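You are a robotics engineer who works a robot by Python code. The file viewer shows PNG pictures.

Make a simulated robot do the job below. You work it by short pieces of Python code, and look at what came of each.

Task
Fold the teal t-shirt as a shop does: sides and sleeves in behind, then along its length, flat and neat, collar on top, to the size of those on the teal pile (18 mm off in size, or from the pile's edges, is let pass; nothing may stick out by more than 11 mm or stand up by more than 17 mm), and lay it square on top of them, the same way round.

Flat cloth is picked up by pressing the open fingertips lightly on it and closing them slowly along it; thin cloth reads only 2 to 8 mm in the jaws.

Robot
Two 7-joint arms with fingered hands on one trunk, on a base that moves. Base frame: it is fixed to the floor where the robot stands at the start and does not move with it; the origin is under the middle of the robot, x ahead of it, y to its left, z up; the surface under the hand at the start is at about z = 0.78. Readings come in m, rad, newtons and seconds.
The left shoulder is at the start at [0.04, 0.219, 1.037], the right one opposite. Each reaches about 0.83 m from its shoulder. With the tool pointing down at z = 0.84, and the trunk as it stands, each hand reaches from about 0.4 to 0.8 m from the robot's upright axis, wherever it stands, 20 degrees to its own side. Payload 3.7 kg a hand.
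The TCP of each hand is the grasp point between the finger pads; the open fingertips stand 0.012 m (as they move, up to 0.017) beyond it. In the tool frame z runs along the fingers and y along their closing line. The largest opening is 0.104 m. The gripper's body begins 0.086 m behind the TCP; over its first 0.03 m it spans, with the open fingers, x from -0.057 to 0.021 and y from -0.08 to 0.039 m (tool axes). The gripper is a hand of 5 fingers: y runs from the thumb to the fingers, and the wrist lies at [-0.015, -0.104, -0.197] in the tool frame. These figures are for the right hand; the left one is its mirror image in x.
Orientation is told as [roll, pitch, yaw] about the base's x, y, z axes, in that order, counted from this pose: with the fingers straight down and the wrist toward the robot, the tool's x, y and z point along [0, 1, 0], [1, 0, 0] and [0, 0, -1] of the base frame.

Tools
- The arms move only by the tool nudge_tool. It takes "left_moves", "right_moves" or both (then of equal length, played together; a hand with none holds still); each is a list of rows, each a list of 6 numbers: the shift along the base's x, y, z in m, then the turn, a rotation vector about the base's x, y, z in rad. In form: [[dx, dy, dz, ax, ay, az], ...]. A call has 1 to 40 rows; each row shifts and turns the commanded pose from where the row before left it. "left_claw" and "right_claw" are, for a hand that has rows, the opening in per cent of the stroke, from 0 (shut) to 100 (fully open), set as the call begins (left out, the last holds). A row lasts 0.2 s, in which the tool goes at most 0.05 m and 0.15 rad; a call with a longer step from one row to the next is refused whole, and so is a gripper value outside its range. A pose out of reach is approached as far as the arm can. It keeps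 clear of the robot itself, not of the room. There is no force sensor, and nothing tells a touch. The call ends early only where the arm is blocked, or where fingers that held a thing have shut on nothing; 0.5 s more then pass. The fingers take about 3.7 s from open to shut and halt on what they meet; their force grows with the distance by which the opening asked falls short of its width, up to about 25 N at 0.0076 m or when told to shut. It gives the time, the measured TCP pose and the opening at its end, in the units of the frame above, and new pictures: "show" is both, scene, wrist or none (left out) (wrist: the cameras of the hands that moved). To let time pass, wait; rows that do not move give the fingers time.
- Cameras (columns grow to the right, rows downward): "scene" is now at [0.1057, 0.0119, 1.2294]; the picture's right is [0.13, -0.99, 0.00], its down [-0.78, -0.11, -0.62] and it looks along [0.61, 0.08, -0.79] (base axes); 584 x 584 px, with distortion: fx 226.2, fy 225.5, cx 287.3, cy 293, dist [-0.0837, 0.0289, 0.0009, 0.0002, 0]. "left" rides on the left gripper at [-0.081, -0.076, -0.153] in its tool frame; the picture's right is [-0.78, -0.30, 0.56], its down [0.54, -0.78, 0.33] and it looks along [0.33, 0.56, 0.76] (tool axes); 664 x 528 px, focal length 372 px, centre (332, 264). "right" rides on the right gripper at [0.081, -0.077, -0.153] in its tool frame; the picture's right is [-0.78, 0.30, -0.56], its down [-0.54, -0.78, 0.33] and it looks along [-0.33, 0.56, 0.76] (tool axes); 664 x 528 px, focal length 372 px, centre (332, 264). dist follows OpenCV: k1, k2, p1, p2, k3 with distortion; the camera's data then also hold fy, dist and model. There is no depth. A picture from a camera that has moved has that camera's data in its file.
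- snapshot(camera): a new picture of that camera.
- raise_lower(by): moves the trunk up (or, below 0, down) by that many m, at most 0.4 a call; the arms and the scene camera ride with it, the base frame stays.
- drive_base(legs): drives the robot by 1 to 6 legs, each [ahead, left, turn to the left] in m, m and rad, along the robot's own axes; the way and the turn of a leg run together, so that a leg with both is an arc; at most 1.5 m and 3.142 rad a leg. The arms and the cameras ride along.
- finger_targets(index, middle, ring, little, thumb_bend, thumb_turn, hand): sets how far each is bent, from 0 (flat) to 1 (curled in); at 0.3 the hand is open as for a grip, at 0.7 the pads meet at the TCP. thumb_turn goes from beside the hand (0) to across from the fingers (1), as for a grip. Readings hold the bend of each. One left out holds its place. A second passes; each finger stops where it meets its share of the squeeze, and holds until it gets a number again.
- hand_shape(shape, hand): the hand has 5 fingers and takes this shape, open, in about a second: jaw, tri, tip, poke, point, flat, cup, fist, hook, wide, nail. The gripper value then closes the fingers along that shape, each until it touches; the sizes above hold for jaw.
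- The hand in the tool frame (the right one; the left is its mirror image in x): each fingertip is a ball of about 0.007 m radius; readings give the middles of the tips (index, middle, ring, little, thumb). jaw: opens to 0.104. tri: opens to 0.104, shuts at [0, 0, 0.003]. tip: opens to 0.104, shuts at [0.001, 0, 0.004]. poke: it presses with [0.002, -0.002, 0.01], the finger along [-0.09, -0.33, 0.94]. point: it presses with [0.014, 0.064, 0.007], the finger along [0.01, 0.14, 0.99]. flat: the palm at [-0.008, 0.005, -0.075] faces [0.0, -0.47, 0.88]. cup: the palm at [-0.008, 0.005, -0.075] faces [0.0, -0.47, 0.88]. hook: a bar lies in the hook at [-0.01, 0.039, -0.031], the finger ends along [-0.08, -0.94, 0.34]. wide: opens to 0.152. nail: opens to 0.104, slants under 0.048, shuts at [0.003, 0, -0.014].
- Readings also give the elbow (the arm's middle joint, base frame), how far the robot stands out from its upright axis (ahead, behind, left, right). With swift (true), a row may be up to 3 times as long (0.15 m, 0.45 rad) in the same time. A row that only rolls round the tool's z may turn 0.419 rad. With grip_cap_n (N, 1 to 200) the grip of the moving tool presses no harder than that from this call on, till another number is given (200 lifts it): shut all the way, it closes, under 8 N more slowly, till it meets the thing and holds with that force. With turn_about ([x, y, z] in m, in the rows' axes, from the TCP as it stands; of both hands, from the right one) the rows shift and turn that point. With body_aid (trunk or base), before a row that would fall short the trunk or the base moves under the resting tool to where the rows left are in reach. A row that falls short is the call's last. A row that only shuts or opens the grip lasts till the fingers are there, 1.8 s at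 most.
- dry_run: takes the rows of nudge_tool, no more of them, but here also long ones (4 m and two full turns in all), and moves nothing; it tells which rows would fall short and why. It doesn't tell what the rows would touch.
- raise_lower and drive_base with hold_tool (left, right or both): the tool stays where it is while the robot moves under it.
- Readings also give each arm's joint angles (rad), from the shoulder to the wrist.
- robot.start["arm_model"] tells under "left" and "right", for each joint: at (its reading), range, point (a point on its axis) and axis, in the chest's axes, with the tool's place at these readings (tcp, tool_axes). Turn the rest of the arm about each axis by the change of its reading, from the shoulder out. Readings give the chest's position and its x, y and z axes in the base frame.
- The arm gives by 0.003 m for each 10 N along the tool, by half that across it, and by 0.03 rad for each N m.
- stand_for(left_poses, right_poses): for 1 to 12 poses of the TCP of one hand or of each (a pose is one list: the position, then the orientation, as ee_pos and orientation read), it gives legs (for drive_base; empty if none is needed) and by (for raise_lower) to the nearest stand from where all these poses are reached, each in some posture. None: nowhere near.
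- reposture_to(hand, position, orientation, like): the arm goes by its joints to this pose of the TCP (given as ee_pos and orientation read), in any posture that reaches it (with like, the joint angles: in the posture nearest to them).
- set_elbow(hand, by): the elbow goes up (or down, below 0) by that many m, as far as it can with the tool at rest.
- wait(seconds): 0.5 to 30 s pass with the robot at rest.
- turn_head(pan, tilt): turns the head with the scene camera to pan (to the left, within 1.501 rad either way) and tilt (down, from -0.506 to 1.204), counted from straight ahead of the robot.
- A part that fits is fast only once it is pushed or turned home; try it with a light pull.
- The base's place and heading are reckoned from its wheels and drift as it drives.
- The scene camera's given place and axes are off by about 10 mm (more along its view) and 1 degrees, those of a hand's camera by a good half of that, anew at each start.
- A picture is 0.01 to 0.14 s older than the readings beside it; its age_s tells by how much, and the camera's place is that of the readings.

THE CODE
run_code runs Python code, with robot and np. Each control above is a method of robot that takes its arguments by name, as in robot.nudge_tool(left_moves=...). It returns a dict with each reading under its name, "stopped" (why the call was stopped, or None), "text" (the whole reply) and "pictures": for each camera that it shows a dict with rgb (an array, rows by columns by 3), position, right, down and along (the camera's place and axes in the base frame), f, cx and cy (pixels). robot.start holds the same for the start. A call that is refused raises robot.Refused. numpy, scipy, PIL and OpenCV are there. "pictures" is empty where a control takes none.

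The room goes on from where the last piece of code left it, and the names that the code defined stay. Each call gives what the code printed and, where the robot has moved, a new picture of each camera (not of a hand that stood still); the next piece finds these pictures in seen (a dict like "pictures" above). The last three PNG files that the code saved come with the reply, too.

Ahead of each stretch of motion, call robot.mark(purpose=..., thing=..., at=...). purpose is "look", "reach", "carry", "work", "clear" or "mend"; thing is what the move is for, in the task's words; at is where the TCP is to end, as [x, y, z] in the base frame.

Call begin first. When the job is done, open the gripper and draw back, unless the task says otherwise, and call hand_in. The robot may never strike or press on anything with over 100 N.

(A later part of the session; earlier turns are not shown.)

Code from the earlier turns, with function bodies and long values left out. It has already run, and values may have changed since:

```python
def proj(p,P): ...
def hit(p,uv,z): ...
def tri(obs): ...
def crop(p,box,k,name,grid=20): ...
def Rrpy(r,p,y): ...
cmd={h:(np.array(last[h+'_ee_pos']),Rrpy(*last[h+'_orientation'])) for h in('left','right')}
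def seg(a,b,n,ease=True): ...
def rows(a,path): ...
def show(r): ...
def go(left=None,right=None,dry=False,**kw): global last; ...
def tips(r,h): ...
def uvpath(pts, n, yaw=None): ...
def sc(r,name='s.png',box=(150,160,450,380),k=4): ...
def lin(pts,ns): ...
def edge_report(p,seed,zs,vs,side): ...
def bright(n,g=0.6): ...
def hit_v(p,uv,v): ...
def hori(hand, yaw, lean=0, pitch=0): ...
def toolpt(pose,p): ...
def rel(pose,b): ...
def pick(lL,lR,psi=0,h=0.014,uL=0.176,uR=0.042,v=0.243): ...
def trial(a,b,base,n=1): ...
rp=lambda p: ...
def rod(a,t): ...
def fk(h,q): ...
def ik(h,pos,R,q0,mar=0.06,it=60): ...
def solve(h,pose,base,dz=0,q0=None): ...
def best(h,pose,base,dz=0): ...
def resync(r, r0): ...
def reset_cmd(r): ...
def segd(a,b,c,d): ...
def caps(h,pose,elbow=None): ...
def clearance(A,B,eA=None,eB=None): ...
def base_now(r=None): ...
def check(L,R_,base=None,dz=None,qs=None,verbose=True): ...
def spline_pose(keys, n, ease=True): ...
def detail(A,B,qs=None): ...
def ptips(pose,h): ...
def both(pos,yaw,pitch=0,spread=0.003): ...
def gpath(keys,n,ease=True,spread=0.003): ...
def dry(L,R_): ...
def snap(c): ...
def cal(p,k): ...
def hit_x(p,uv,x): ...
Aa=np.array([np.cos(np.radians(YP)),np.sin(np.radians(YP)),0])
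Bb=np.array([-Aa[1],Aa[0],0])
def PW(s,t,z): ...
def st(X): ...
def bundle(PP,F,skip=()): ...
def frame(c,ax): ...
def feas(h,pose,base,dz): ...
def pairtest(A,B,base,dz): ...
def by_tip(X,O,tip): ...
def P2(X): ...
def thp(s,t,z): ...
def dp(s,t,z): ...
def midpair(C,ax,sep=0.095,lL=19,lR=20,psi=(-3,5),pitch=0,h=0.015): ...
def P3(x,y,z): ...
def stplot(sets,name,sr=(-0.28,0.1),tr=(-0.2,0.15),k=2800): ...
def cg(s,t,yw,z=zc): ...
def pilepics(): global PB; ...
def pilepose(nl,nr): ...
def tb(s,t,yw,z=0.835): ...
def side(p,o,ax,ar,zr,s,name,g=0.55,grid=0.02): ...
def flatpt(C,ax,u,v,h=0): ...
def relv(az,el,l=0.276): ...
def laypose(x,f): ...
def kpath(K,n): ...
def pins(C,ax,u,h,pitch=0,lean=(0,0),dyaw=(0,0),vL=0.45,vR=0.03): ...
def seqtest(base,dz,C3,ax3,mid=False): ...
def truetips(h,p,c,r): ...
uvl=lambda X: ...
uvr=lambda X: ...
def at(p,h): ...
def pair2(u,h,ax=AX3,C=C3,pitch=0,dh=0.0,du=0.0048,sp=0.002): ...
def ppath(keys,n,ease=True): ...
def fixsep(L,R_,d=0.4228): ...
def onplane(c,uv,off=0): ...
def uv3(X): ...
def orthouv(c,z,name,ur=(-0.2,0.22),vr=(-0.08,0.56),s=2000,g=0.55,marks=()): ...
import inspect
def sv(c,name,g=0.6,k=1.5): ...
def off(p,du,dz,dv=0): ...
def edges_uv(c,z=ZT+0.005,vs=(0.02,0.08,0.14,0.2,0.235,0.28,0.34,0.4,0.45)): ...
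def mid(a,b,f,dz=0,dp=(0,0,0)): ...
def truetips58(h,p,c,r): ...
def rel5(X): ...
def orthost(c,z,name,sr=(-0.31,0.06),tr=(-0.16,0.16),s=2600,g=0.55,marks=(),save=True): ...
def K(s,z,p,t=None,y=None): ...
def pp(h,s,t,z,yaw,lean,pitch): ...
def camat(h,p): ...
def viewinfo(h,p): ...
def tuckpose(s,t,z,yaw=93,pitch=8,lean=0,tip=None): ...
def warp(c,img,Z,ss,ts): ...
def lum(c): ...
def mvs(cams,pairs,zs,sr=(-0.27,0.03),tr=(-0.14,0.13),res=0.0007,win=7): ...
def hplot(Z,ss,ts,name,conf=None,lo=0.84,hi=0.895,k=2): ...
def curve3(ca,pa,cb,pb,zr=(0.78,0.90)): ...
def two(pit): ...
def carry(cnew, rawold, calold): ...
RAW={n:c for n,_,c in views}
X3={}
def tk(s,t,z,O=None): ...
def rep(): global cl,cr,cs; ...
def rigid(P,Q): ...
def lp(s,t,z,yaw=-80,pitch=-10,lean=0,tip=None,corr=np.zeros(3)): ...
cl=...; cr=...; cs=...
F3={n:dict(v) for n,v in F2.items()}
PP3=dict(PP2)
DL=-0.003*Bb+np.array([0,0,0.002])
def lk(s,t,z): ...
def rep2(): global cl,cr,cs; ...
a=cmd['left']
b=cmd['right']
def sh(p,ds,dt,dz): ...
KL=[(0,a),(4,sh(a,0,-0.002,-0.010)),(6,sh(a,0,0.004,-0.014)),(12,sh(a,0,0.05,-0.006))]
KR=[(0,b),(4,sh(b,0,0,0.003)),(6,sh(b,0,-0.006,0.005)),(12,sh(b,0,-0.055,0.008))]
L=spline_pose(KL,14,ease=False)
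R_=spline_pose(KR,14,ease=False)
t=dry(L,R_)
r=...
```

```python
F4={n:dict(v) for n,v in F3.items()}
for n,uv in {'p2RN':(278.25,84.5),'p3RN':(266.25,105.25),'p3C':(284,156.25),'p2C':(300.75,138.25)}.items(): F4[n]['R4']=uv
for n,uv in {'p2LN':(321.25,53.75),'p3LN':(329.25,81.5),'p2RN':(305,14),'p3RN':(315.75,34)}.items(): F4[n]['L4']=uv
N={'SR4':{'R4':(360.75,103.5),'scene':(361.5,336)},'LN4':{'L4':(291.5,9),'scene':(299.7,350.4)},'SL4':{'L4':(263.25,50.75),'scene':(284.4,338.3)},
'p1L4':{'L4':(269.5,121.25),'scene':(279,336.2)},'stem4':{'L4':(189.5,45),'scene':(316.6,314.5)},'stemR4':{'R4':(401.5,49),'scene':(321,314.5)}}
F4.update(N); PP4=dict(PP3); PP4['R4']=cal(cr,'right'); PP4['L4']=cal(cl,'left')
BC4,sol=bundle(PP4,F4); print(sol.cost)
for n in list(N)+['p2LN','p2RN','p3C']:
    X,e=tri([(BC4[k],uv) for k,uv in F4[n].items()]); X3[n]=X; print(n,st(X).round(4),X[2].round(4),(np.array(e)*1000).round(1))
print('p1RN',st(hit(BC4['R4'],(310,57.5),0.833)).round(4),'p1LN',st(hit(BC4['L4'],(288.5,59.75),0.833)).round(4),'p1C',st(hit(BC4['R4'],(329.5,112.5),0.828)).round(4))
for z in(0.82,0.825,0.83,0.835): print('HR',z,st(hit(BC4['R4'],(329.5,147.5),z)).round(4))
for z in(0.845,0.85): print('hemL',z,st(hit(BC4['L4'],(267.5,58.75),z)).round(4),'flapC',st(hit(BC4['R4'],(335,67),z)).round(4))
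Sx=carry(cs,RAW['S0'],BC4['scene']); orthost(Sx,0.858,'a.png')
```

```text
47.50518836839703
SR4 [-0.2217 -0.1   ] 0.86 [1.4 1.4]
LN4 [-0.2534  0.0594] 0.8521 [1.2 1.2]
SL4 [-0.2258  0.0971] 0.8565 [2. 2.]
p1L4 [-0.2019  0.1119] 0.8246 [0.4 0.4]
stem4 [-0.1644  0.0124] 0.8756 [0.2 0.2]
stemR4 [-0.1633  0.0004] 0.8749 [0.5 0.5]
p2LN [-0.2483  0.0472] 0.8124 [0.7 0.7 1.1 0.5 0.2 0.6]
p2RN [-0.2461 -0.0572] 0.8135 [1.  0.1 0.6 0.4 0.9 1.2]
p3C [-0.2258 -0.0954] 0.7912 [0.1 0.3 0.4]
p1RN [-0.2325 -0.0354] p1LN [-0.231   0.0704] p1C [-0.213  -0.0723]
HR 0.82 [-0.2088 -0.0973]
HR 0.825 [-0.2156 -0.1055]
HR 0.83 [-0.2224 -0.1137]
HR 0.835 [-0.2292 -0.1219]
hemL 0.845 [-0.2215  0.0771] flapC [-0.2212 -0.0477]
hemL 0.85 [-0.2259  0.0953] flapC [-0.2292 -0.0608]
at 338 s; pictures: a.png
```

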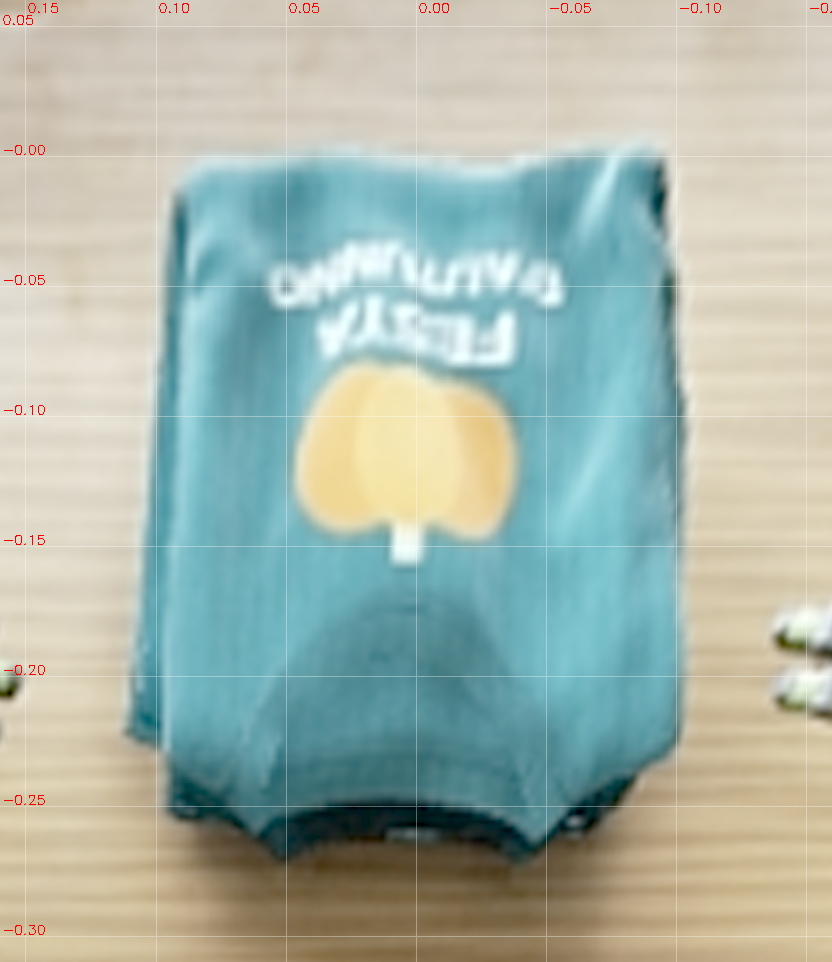

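```python
EL=np.array(r['left_ee_pos'])-cmd['left'][0]; tipL=np.array(r['left_fingertips'][1])
ref=dict(scene=cs,right=cr)
keys=[cmd['left'],lk(-0.10,0.138,0.833),lk(-0.084,0.124,0.833),lk(-0.085,0.116,0.833),lk(-0.092,0.109,0.833)]
Tt=np.r_[0,np.cumsum([np.linalg.norm(a[0]-b[0])*w for a,b,w in zip(keys[:-1],keys[1:],(0.5,1,2,3))])]
L=spline_pose(list(zip(Tt,keys)),16)
print(np.round([st(toolpt(p,tipL)+DL+EL) for p in L],3).tolist())
t=robot.dry_run(left_moves=rows(cmd['left'],L))['text'].split('\n')[0]; print(t[:200])
if 'every row' in t:
    robot.mark(purpose='mend',thing='teal pile (top shirt)',at=[float(x) for x in L[-1][0]])
    r=go(L,None); rep2()
```

```text
[[-0.172, 0.159], [-0.159, 0.157], [-0.145, 0.153], [-0.131, 0.15], [-0.117, 0.145], [-0.106, 0.141], [-0.096, 0.136], [-0.088, 0.13], [-0.084, 0.124], [-0.084, 0.12], [-0.085, 0.116], [-0.086, 0.114], [-0.087, 0.112], [-0.089, 0.11], [-0.091, 0.109], [-0.092, 0.109]]
every row is in reach
t 341.5 stopped None
left [ 0.5239 -0.1308  0.7933] err mm [-2.   0.9  0.6] rot [ 0.001  0.002 -0.   ] gap 0.096 bend [0.0, 0.0, 0.0, 0.0, 0.7, 0.0]
right [ 0.4454 -0.5891  0.8196] err mm [-1.5  0.4  0.7] rot [0.    0.002 0.   ] gap 0.1032 bend [0.0, 0.02, 0.9, 0.91, 0.62, 1.0]
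right tips [[-0.2024, -0.1398], [-0.1766, -0.1408]] [0.8631 0.8624]
left tip [-0.0916  0.1096] 0.8317
at 341 s; pictures: scene, left, a.png, b.png
```

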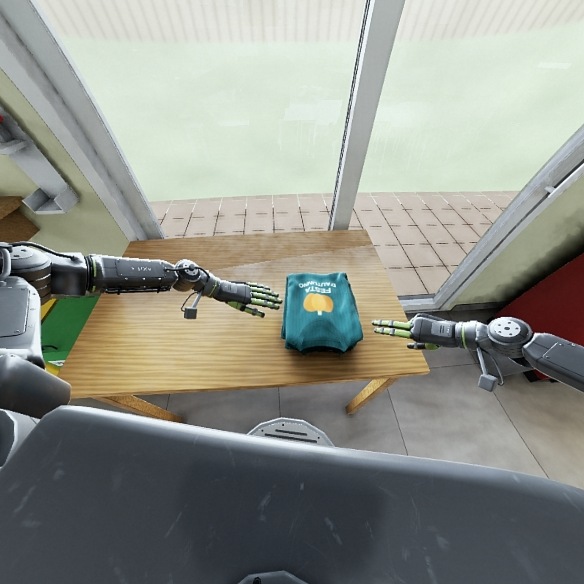

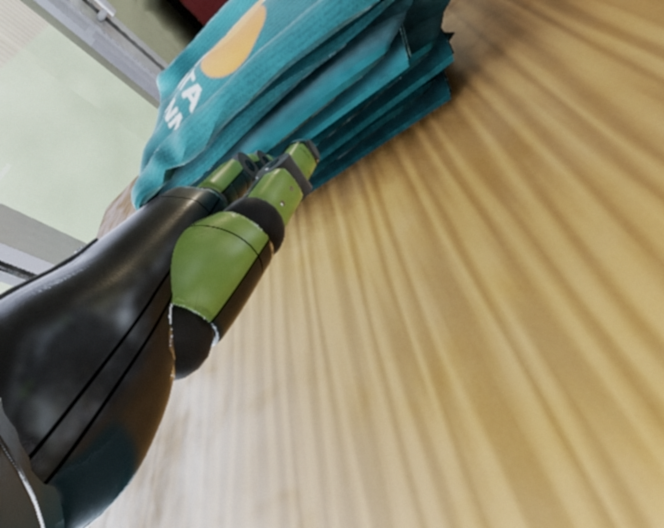

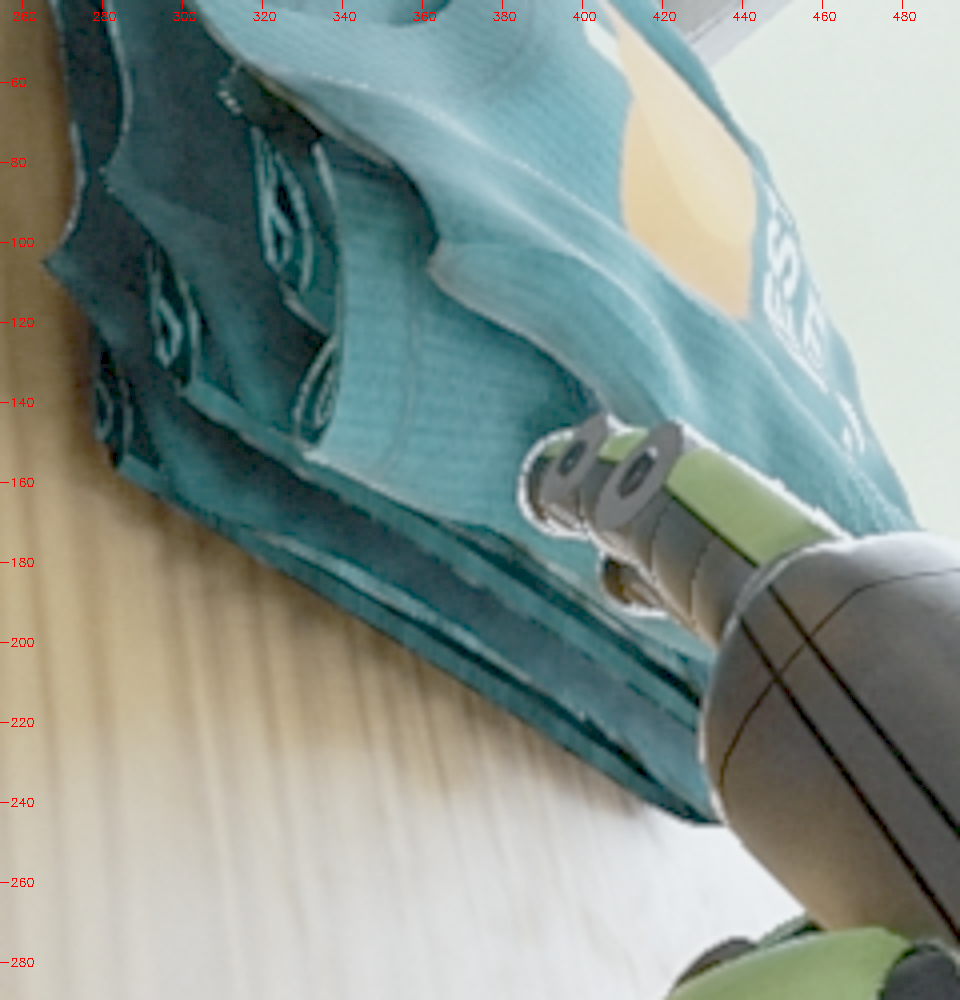

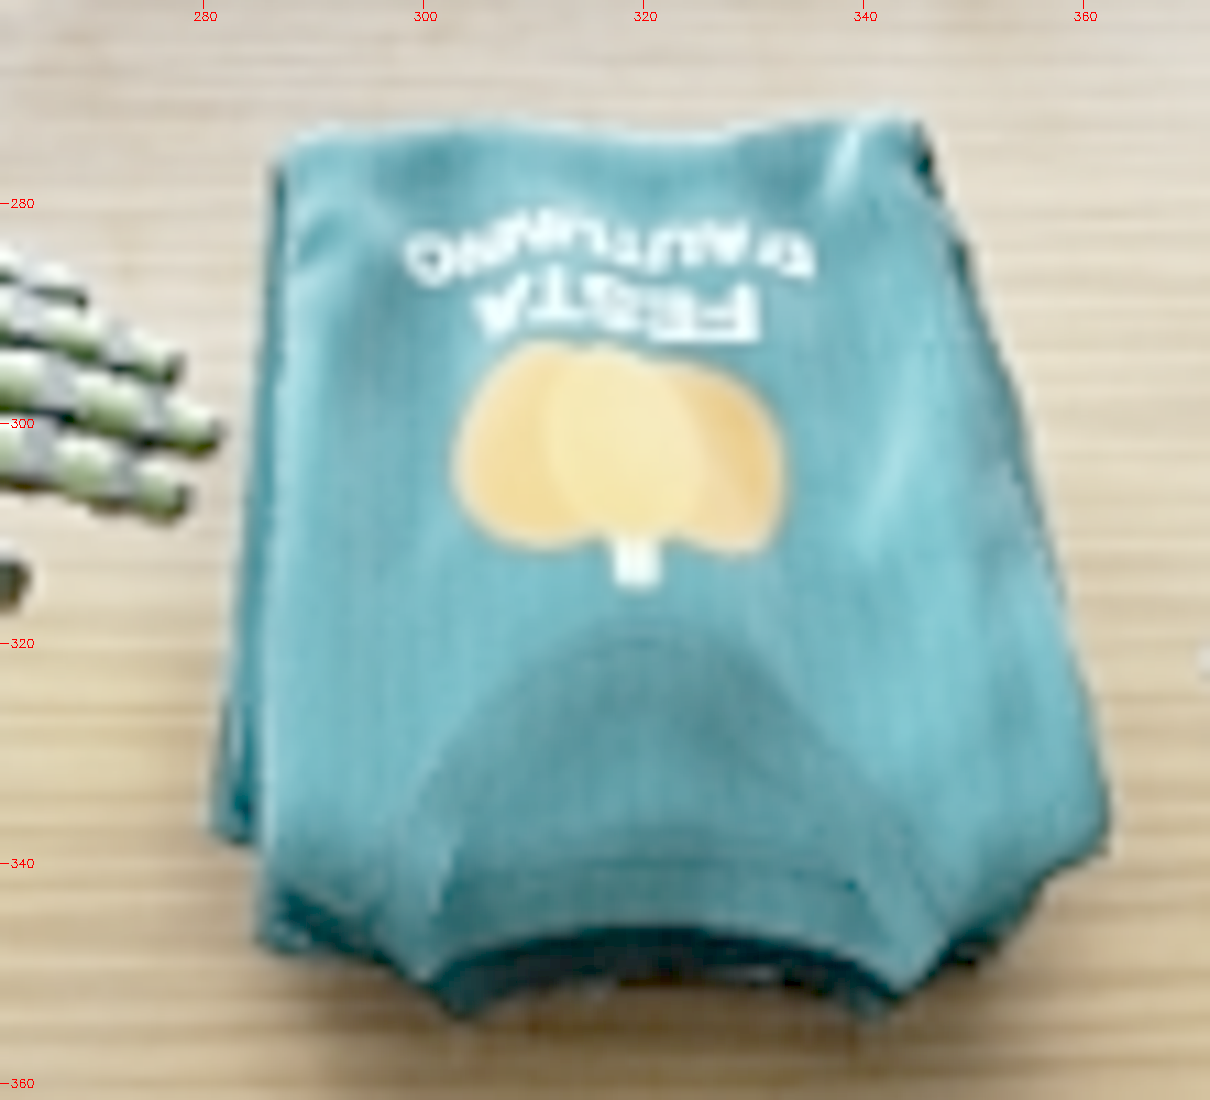

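```python
L=seg(cmd['left'],lk(-0.098,0.1035,0.8335),4)
r=go(L,None); rep2()
Sx=carry(cs,RAW['S0'],BC4['scene']); orthost(Sx,0.826,'c.png')
```

```text
t 342.8 stopped None
left [ 0.5183 -0.1369  0.7937] err mm [-2.1  0.8  0.5] rot [ 0.     0.002 -0.   ] gap 0.096 bend [0.0, 0.01, 0.0, 0.0, 0.7, 0.0]
right [ 0.4455 -0.5892  0.8195] err mm [-1.4  0.3  0.6] rot [0.    0.002 0.   ] gap 0.1028 bend [0.0, 0.02, 0.9, 0.91, 0.62, 1.0]
right tips [[-0.2023, -0.1399], [-0.1765, -0.1409]] [0.863  0.8623]
left tip [-0.0978  0.1052] 0.8327
at 343 s; pictures: scene, left, a.png, b.png, c.png
```

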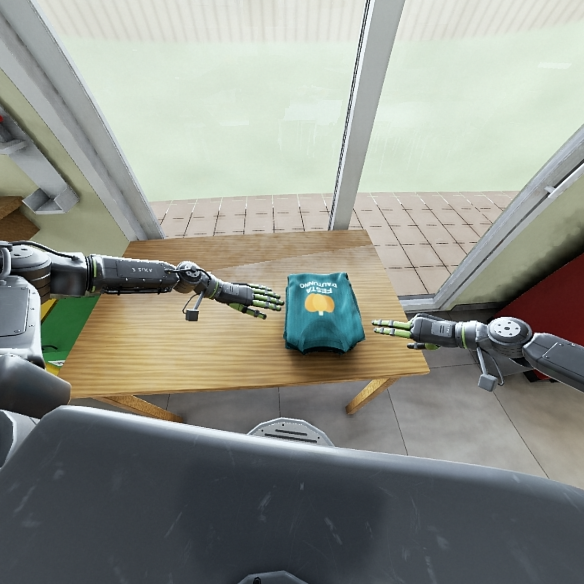

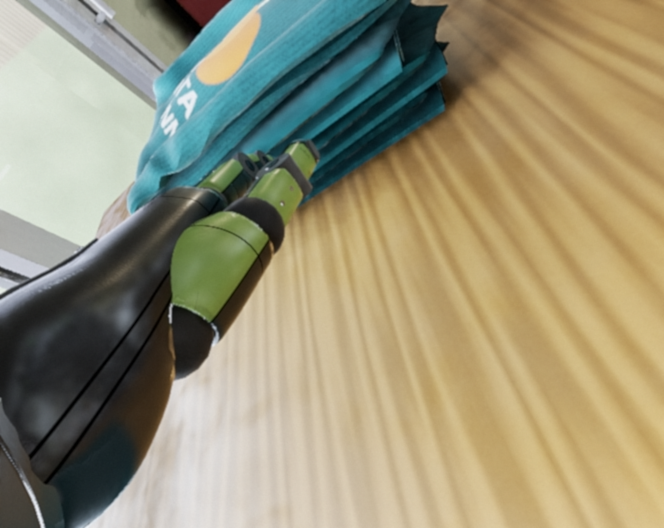

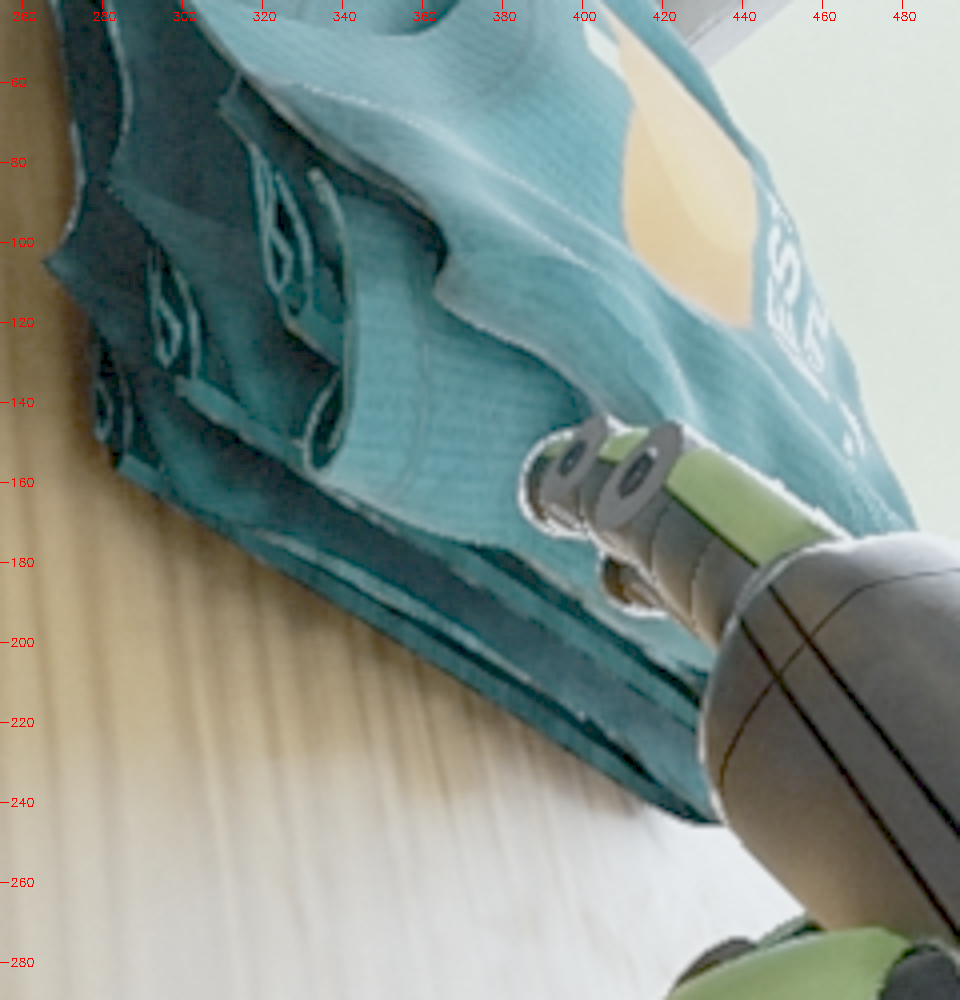

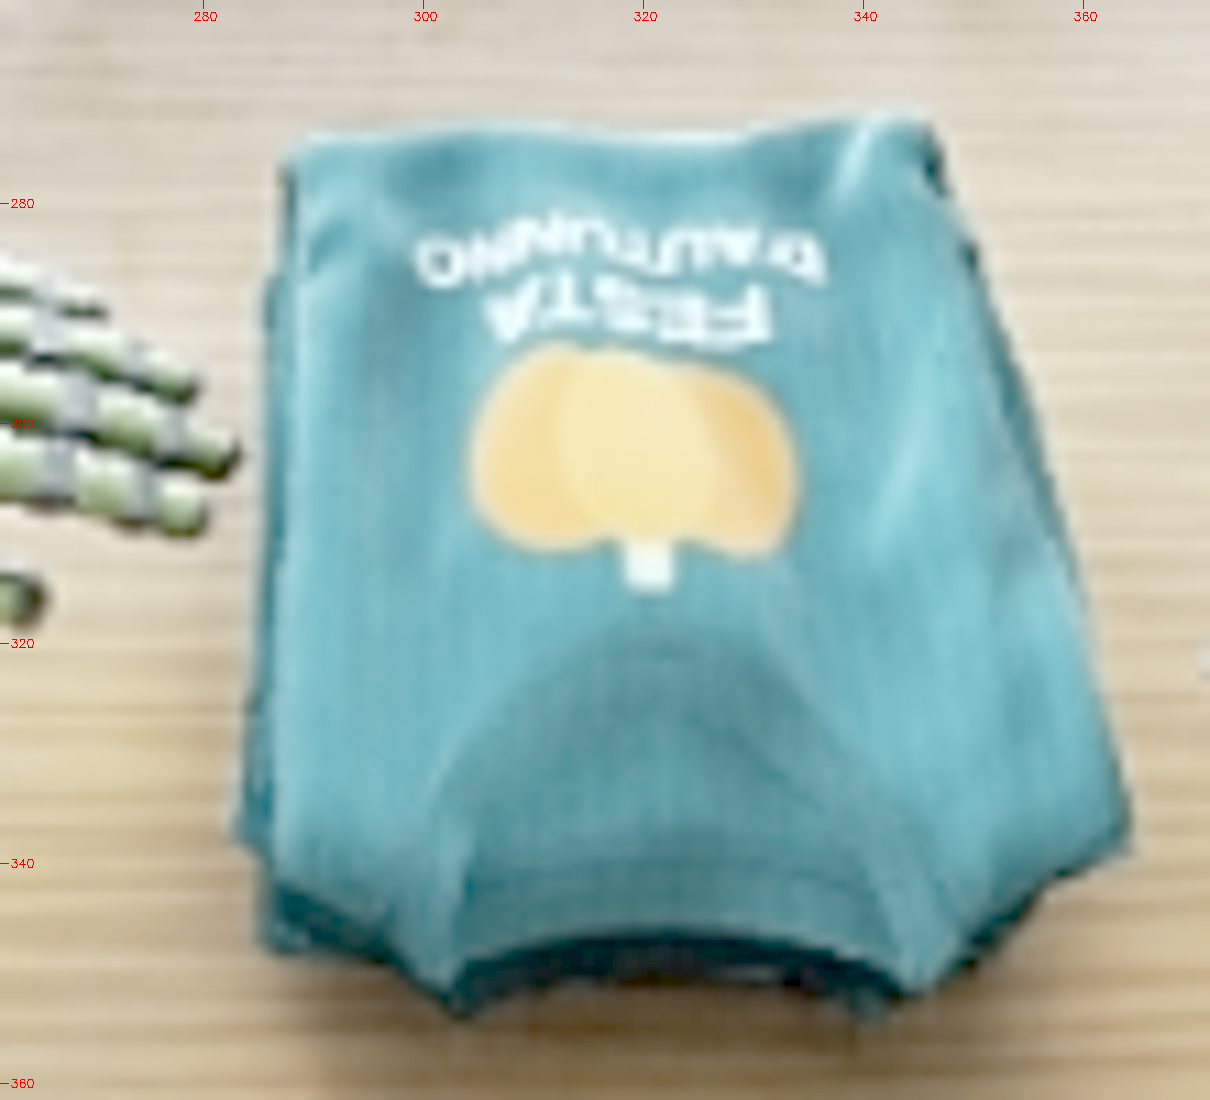

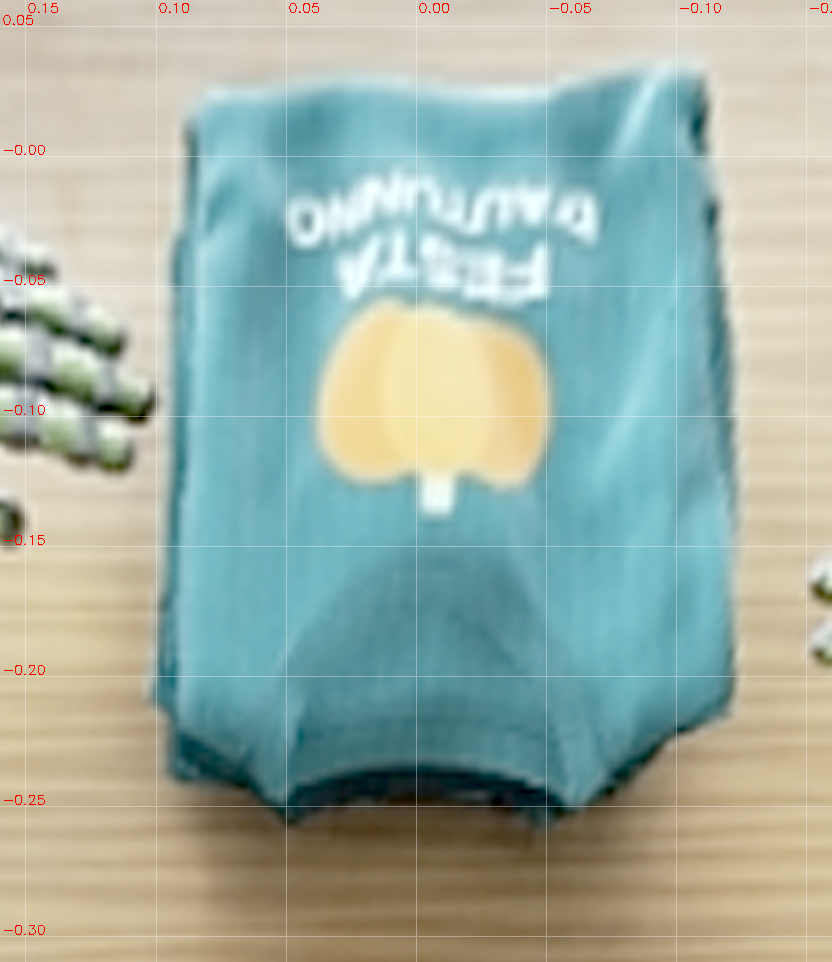

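```python
LNp=hit(Sx,(301.5,351.5),0.851); RNp=hit(Sx,(344.5,351.8),0.849); print(st(LNp),st(RNp))
def neck(pitch=-42,psi=8,lean=19,ds=0.016,z=0.858,sp=0):
    a=LNp+ds*Aa+(0.002+sp)*Bb; b=RNp+ds*Aa-(0.002+sp)*Bb; a[2]=b[2]=z
    return (a,hori('left',5-psi,lean,pitch)),(b,hori('right',5+psi,lean,pitch))
base,dz=base_now(); print(base,dz)
for pit in(-30,-42,-55):
  for psi in(0,12):
    A,B=neck(pit,psi)
    print(pit,psi,[pairtest(A,B,(bx,-0.30,-3),dz) for bx in(0.065,0.0,-0.06,-0.12)],toolpt(A,[0.015,-0.104,-0.197]).round(2))
def rpy_of(p): return [float(x) for x in list(p[0])+list(p[1].as_euler('xyz'))]
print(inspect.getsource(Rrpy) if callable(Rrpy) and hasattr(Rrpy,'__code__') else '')
A,B=neck(-42,8)
try: print(robot.stand_for(left_poses=[rpy_of(A)],right_poses=[rpy_of(B)])['text'][:600])
except Exception as e: print(e)
```

```text
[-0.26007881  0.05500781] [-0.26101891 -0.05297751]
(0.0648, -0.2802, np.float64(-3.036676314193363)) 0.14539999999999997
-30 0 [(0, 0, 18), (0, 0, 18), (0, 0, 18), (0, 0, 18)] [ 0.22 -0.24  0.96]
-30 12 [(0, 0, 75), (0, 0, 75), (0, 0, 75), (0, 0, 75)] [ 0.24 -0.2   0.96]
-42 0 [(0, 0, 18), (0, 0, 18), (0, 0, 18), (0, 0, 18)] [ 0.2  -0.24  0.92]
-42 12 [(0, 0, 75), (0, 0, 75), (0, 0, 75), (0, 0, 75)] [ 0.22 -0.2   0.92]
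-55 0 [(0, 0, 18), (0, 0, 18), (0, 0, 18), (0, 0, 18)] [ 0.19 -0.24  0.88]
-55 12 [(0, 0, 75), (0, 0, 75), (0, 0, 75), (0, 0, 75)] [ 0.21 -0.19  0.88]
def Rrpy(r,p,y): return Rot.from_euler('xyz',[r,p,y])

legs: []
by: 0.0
at 343 s; pictures: scene
```

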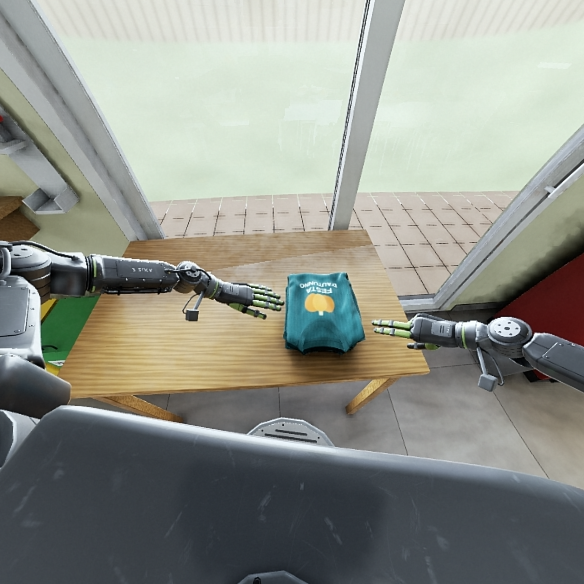

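```python
A,B=neck(-42,15,8)
print(pairtest(A,B,base,dz))
A1=sh(A,-0.055,0.035,0.03); B1=sh(B,-0.055,-0.035,0.03)
a,b=cmd['left'],cmd['right']
KL=[(0,a),(2,sh(a,-0.005,0.025,0.015)),(7,mid(a,A1,0.55,0.035,0.045*Bb-0.02*Aa)),(12,A1)]
KR=[(0,b),(2,sh(b,-0.005,-0.008,0.012)),(7,mid(b,B1,0.55,0.025,-0.035*Bb-0.02*Aa)),(12,B1)]
L=spline_pose(KL,18); R_=spline_pose(KR,18)
def pileclear(P_,pts):
    d=[]
    for p in P_:
        X=np.array([toolpt(p,x) for x in pts]); q=st(X)
        d.append(np.min(np.sqrt(np.maximum(np.maximum(q[:,1]-0.098,-0.12-q[:,1]),0)**2+np.maximum(-0.262-q[:,0],0)**2+np.maximum(X[:,2]-0.885,0)**2)))
    return np.round(d,3)
print(pileclear(L,r['left_fingertips'])); print(pileclear(R_,r['right_fingertips']))
o,q=check(L,R_); t=dry(L,R_); print(t)
L2,R2=ppath([(A1,B1),(A,B)],6); print(dry(L+L2,R_+R2))
if t.startswith('every row'):
    robot.mark(purpose='mend',thing='teal t-shirt (refold)',at=[float(x) for x in A1[0]])
    r=go(L,R_)
    for h in('left','right'): r=robot.hand_shape(shape='tri',hand=h); last=r
    show(r)
```

```text
(0, 0, 45)
[0.016 0.024 0.031 0.034 0.034 0.033 0.034 0.045 0.059 0.068 0.072 0.073
 0.074 0.077 0.081 0.084 0.084 0.084]
[0.032 0.034 0.036 0.037 0.035 0.034 0.037 0.047 0.057 0.065 0.069 0.071
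 0.062 0.055 0.051 0.05  0.05  0.049]
[(0, 0, 386), (0, 0, 396), (0, 0, 405), (0, 0, 408), (0, 0, 406), (0, 0, 402), (0, 0, 394), (0, 0, 383), (0, 2, 368), (0, 9, 351), (11, 18, 327), (19, 28, 301), (21, 0, 272), (19, 0, 243), (13, 0, 214), (5, 0, 177), (0, 0, 143), (0, 0, 115)]
left hand would fall short: row 12, 13, 14, 15, 16, 17, 18 (row 12: joint 4 at its end (1 is at the shoulder); short by 0.016 m and 0.087 rad; the last pose is in reach with the trunk moved by 0.05 m; with body_aid the r
left hand would fall short: row 12, 13, 14, 15, 16, 17, 18, 19 (row 12: joint 4 at its end (1 is at the shoulder); short by 0.016 m and 0.087 rad; another posture of the arm reaches the last pose; with body_aid the robot
at 343 s; pictures: scene
```

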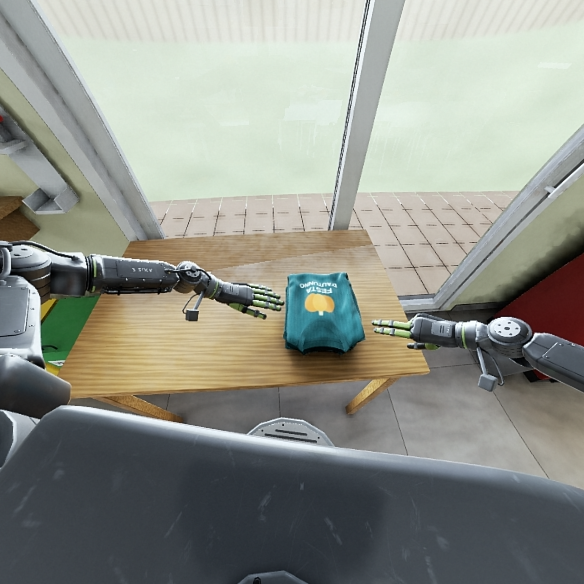

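```python
L=seg(cmd['left'],sh(cmd['left'],0,0.02,0.02),4); R_=seg(cmd['right'],sh(cmd['right'],0,-0.015,0.01),4)
robot.mark(purpose='mend',thing='teal t-shirt (refold)',at=[float(x) for x in A1[0]])
r=go(L,R_)
r=robot.drive_base(legs=[[-0.15,-0.02,0]]); last=r; reset_cmd(r); show(r); print(base_now())
cs=snap('scene'); S=cal(cs,'scene'); orthost(S,0.852,'a.png')
a,b=cmd['left'],cmd['right']
KL=[(0,a),(6,mid(a,A1,0.5,0.02,0.02*Bb-0.01*Aa)),(12,A1)]
KR=[(0,b),(6,mid(b,B1,0.5,0.015,-0.015*Bb-0.0*Aa)),(12,B1)]
L=spline_pose(KL,16); R_=spline_pose(KR,16)
print(pileclear(L,r['left_fingertips'])); print(pileclear(R_,r['right_fingertips']))
o,q=check(L,R_); t=dry(L,R_); print(t)
```

```text
t 344.2 stopped None
left [ 0.5164 -0.117   0.8138] err mm [-2.2  0.8  0.6] rot [ 0.001  0.    -0.002] gap 0.096 bend [0.0, 0.0, 0.0, 0.0, 0.7, 0.0]
right [ 0.4471 -0.604   0.8295] err mm [-1.1  0.4  0.6] rot [0.    0.002 0.   ] gap 0.1028 bend [0.0, 0.02, 0.9, 0.91, 0.62, 1.0]
t 346.2 stopped None
left [ 0.3661 -0.1283  0.8138] err mm [-1.3 -0.6  1. ] rot [0. 0. 0.] gap 0.096 bend [0.0, 0.0, 0.0, 0.0, 0.7, 0.0]
right [ 0.2961 -0.6152  0.8292] err mm [-1.3 -0.6  1. ] rot [0. 0. 0.] gap 0.1028 bend [0.0, 0.02, 0.9, 0.91, 0.62, 1.0]
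((-0.0863, -0.2914, np.float64(-3.3804509912718568)), 0.14549999999999996)
[0.031 0.031 0.029 0.029 0.032 0.039 0.047 0.054 0.06  0.067 0.073 0.078
 0.081 0.084 0.084 0.084]
[0.079 0.072 0.065 0.059 0.055 0.053 0.054 0.057 0.062 0.067 0.072 0.068
 0.061 0.056 0.052 0.049]
[(0, 0, 406), (0, 0, 401), (0, 0, 395), (0, 0, 387), (0, 0, 376), (0, 0, 362), (0, 0, 346), (0, 0, 329), (0, 0, 308), (0, 0, 282), (0, 0, 256), (0, 0, 230), (0, 0, 204), (0, 0, 173), (0, 0, 141), (0, 0, 115)]
every row is in reach
at 346 s; pictures: scene, right, left, a.png
```

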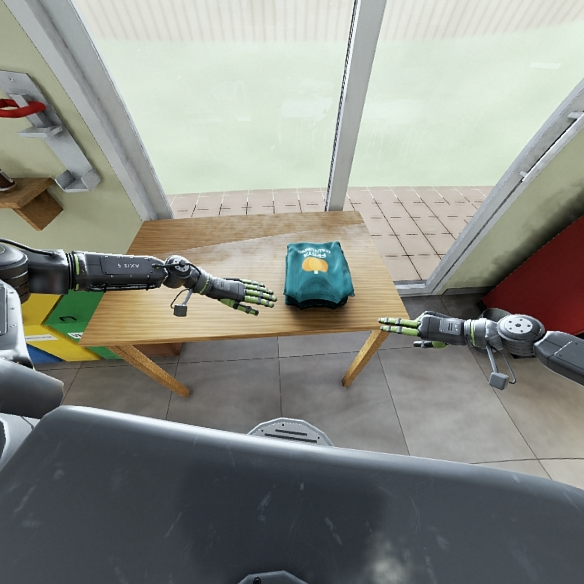

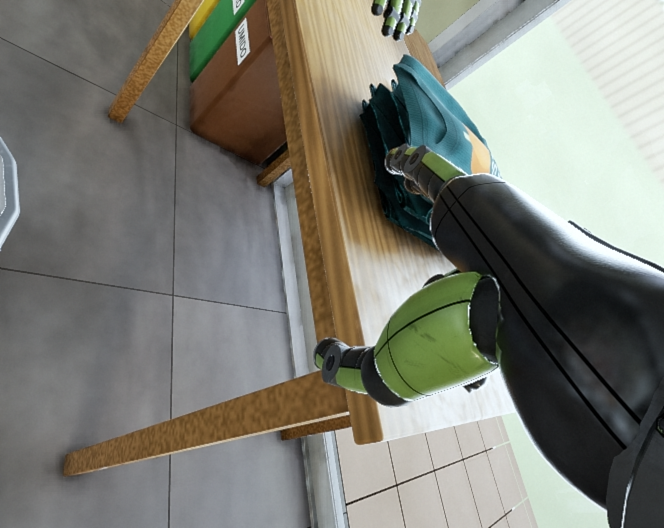

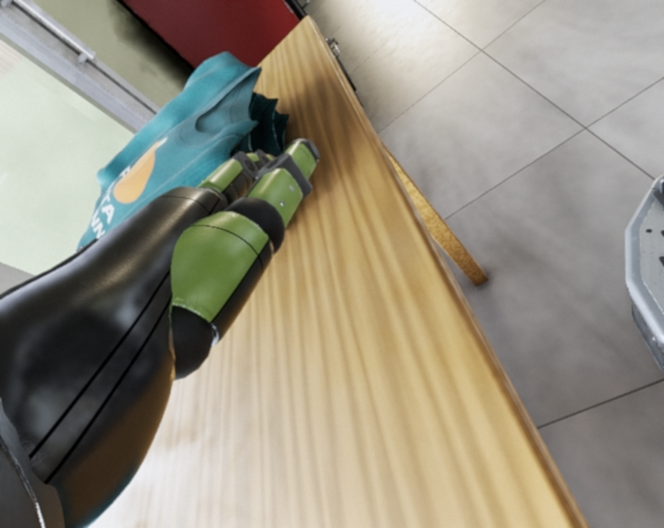

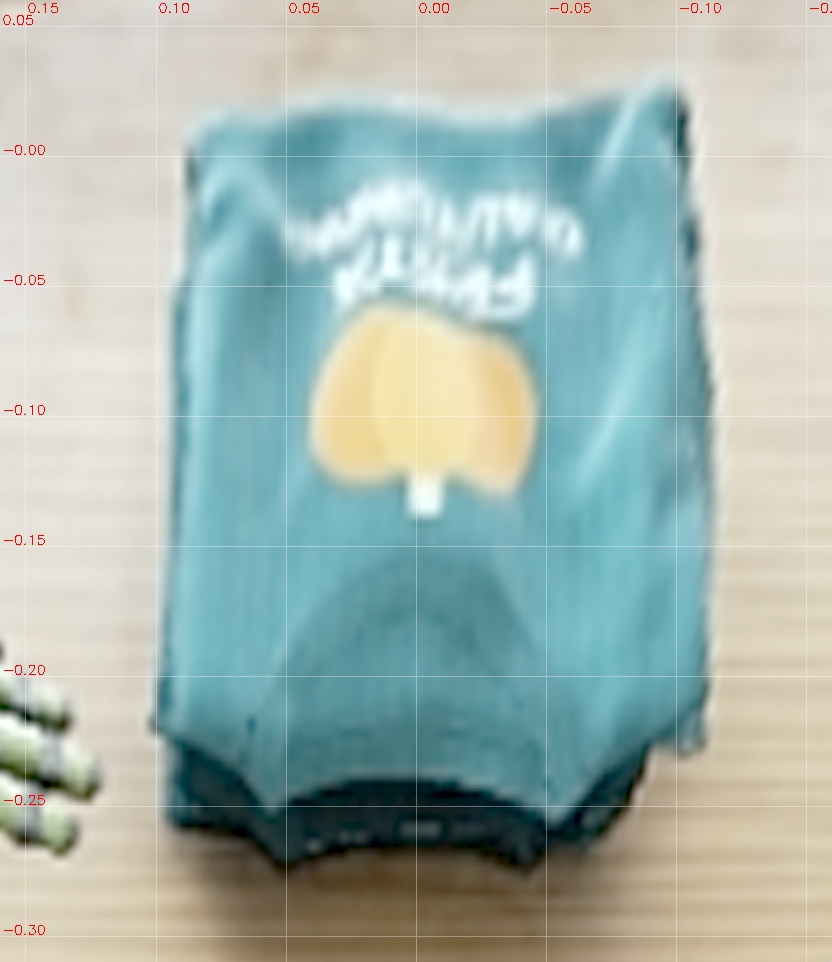

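```python
r=go(L,R_)
for h in('left','right'): r=robot.hand_shape(shape='tri',hand=h); last=r
show(r)
LNp=hit(S,proj(S,PW(-0.254,0.055,0)*[1,1,0]+[0,0,0.852]),0.851); RNp=hit(S,proj(S,PW(-0.256,-0.053,0)*[1,1,0]+[0,0,0.852]),0.849)
A,B=neck(-42,15,8)
A2=sh(A,-0.028,0.006,0.0); B2=sh(B,-0.028,-0.006,0.0)
L,R_=ppath([(cmd['left'],cmd['right']),(A2,B2)],10)
pts=[[0.009,0.028,0.004],[-0.009,0.028,0.004],[0,-0.028,0.003],[0.009,0.059,0.004],[0,-0.06,0.003]]
for h,p in(('left',A2),('right',B2)):
    X=np.array([toolpt(p,x) for x in pts]); print(h,st(X).round(3).tolist(),X[:,2].round(3))
o,q=check(L,R_); print(dry(L,R_))
```

```text
t 349.8 stopped None
left [ 0.347  -0.2686  0.8892] err mm [-0.8 -0.5  1.2] rot [0.004 0.001 0.002] gap 0.096 bend [0.0, 0.0, 0.0, 0.0, 0.7, 0.0]
right [ 0.3623 -0.4501  0.889 ] err mm [-1.1 -0.7  1. ] rot [-0.001  0.002 -0.002] gap 0.1028 bend [0.0, 0.02, 0.9, 0.91, 0.62, 1.0]
t 351.7 stopped None
left [ 0.3466 -0.2684  0.8891] err mm [-1.2 -0.3  1.1] rot [0.004 0.001 0.   ] gap 0.098 bend [0.3, 0.3, 0.95, 0.96, 0.34, 0.97]
right [ 0.3623 -0.4503  0.8888] err mm [-1.1 -0.9  0.8] rot [-0.     0.002  0.   ] gap 0.0956 bend [0.28, 0.3, 0.94, 0.95, 0.35, 0.97]
left [[-0.24, 0.065], [-0.246, 0.048], [-0.284, 0.067], [-0.217, 0.059], [-0.306, 0.074]] [0.873 0.875 0.837 0.894 0.816]
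right [[-0.246, -0.047], [-0.24, -0.064], [-0.284, -0.066], [-0.224, -0.041], [-0.307, -0.072]] [0.875 0.873 0.837 0.895 0.816]
[(0, 0, 112), (0, 0, 107), (0, 0, 101), (0, 0, 94), (0, 0, 87), (0, 0, 80), (0, 0, 73), (0, 0, 67), (0, 0, 62), (0, 0, 58)]
every row is in reach
at 352 s; pictures: scene, right, left
```

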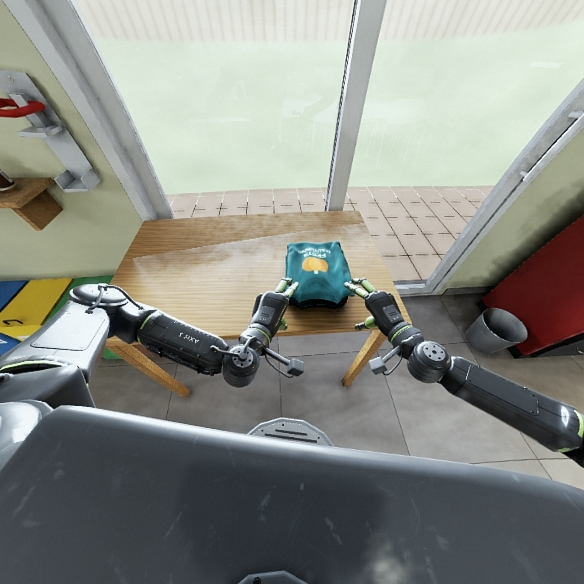

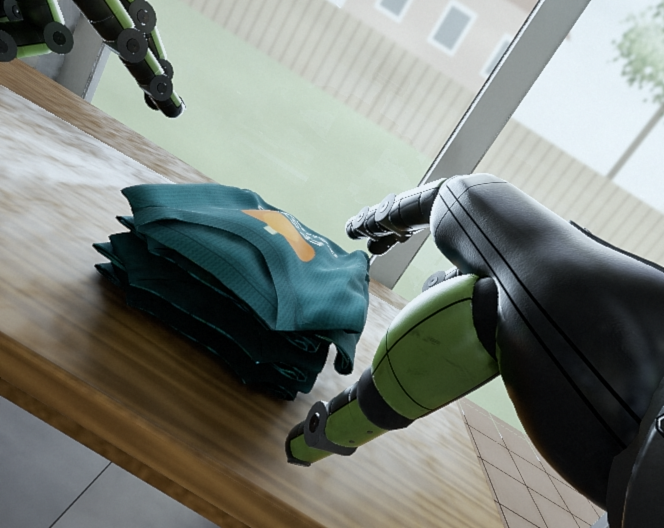

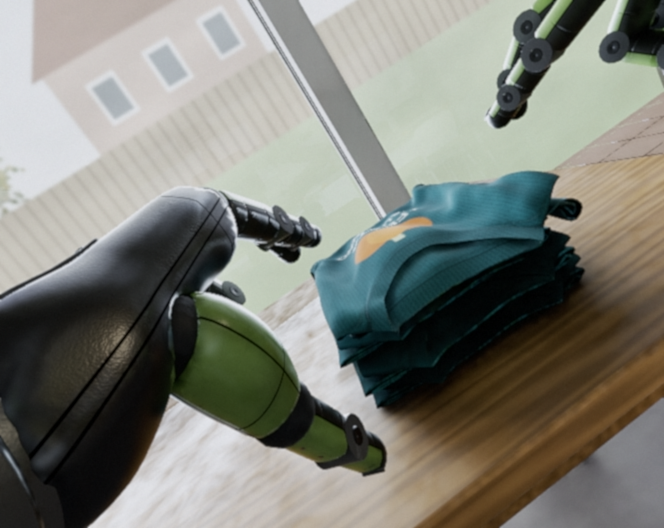

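```python
L=L+[L[-1]]*2; R_=R_+[R_[-1]]*2
r=go(L,R_,left_claw=34,right_claw=34)
cs=snap('scene'); cl=snap('left'); cr=snap('right')
crop(cr,(80,170,420,440),4,'a.png'); bright('a.png',0.42)
crop(cl,(280,170,620,440),4,'b.png'); bright('b.png',0.48)
for h in('left','right'): T=tips(r,h)[[0,1,4]]; print(h,st(T).round(4).tolist(),T[:,2].round(4))
```

```text
t 356.5 stopped None
left [ 0.3828 -0.2948  0.8593] err mm [-1.3 -0.8  1.3] rot [ 0.003  0.002 -0.001] gap 0.0356 bend [0.57, 0.56, 0.95, 0.96, 0.56, 1.0]
right [ 0.3938 -0.4189  0.8594] err mm [-1.1 -0.6  1.4] rot [-0.001  0.002 -0.001] gap 0.0352 bend [0.57, 0.57, 0.95, 0.96, 0.57, 1.0]
left [[-0.2503, 0.0483], [-0.2431, 0.0649], [-0.2842, 0.066]] [0.8734 0.8725 0.8404]
right [[-0.2497, -0.0477], [-0.2439, -0.0652], [-0.2838, -0.0663]] [0.8738 0.8724 0.8392]
at 357 s; pictures: scene, right, left, a.png, b.png
```

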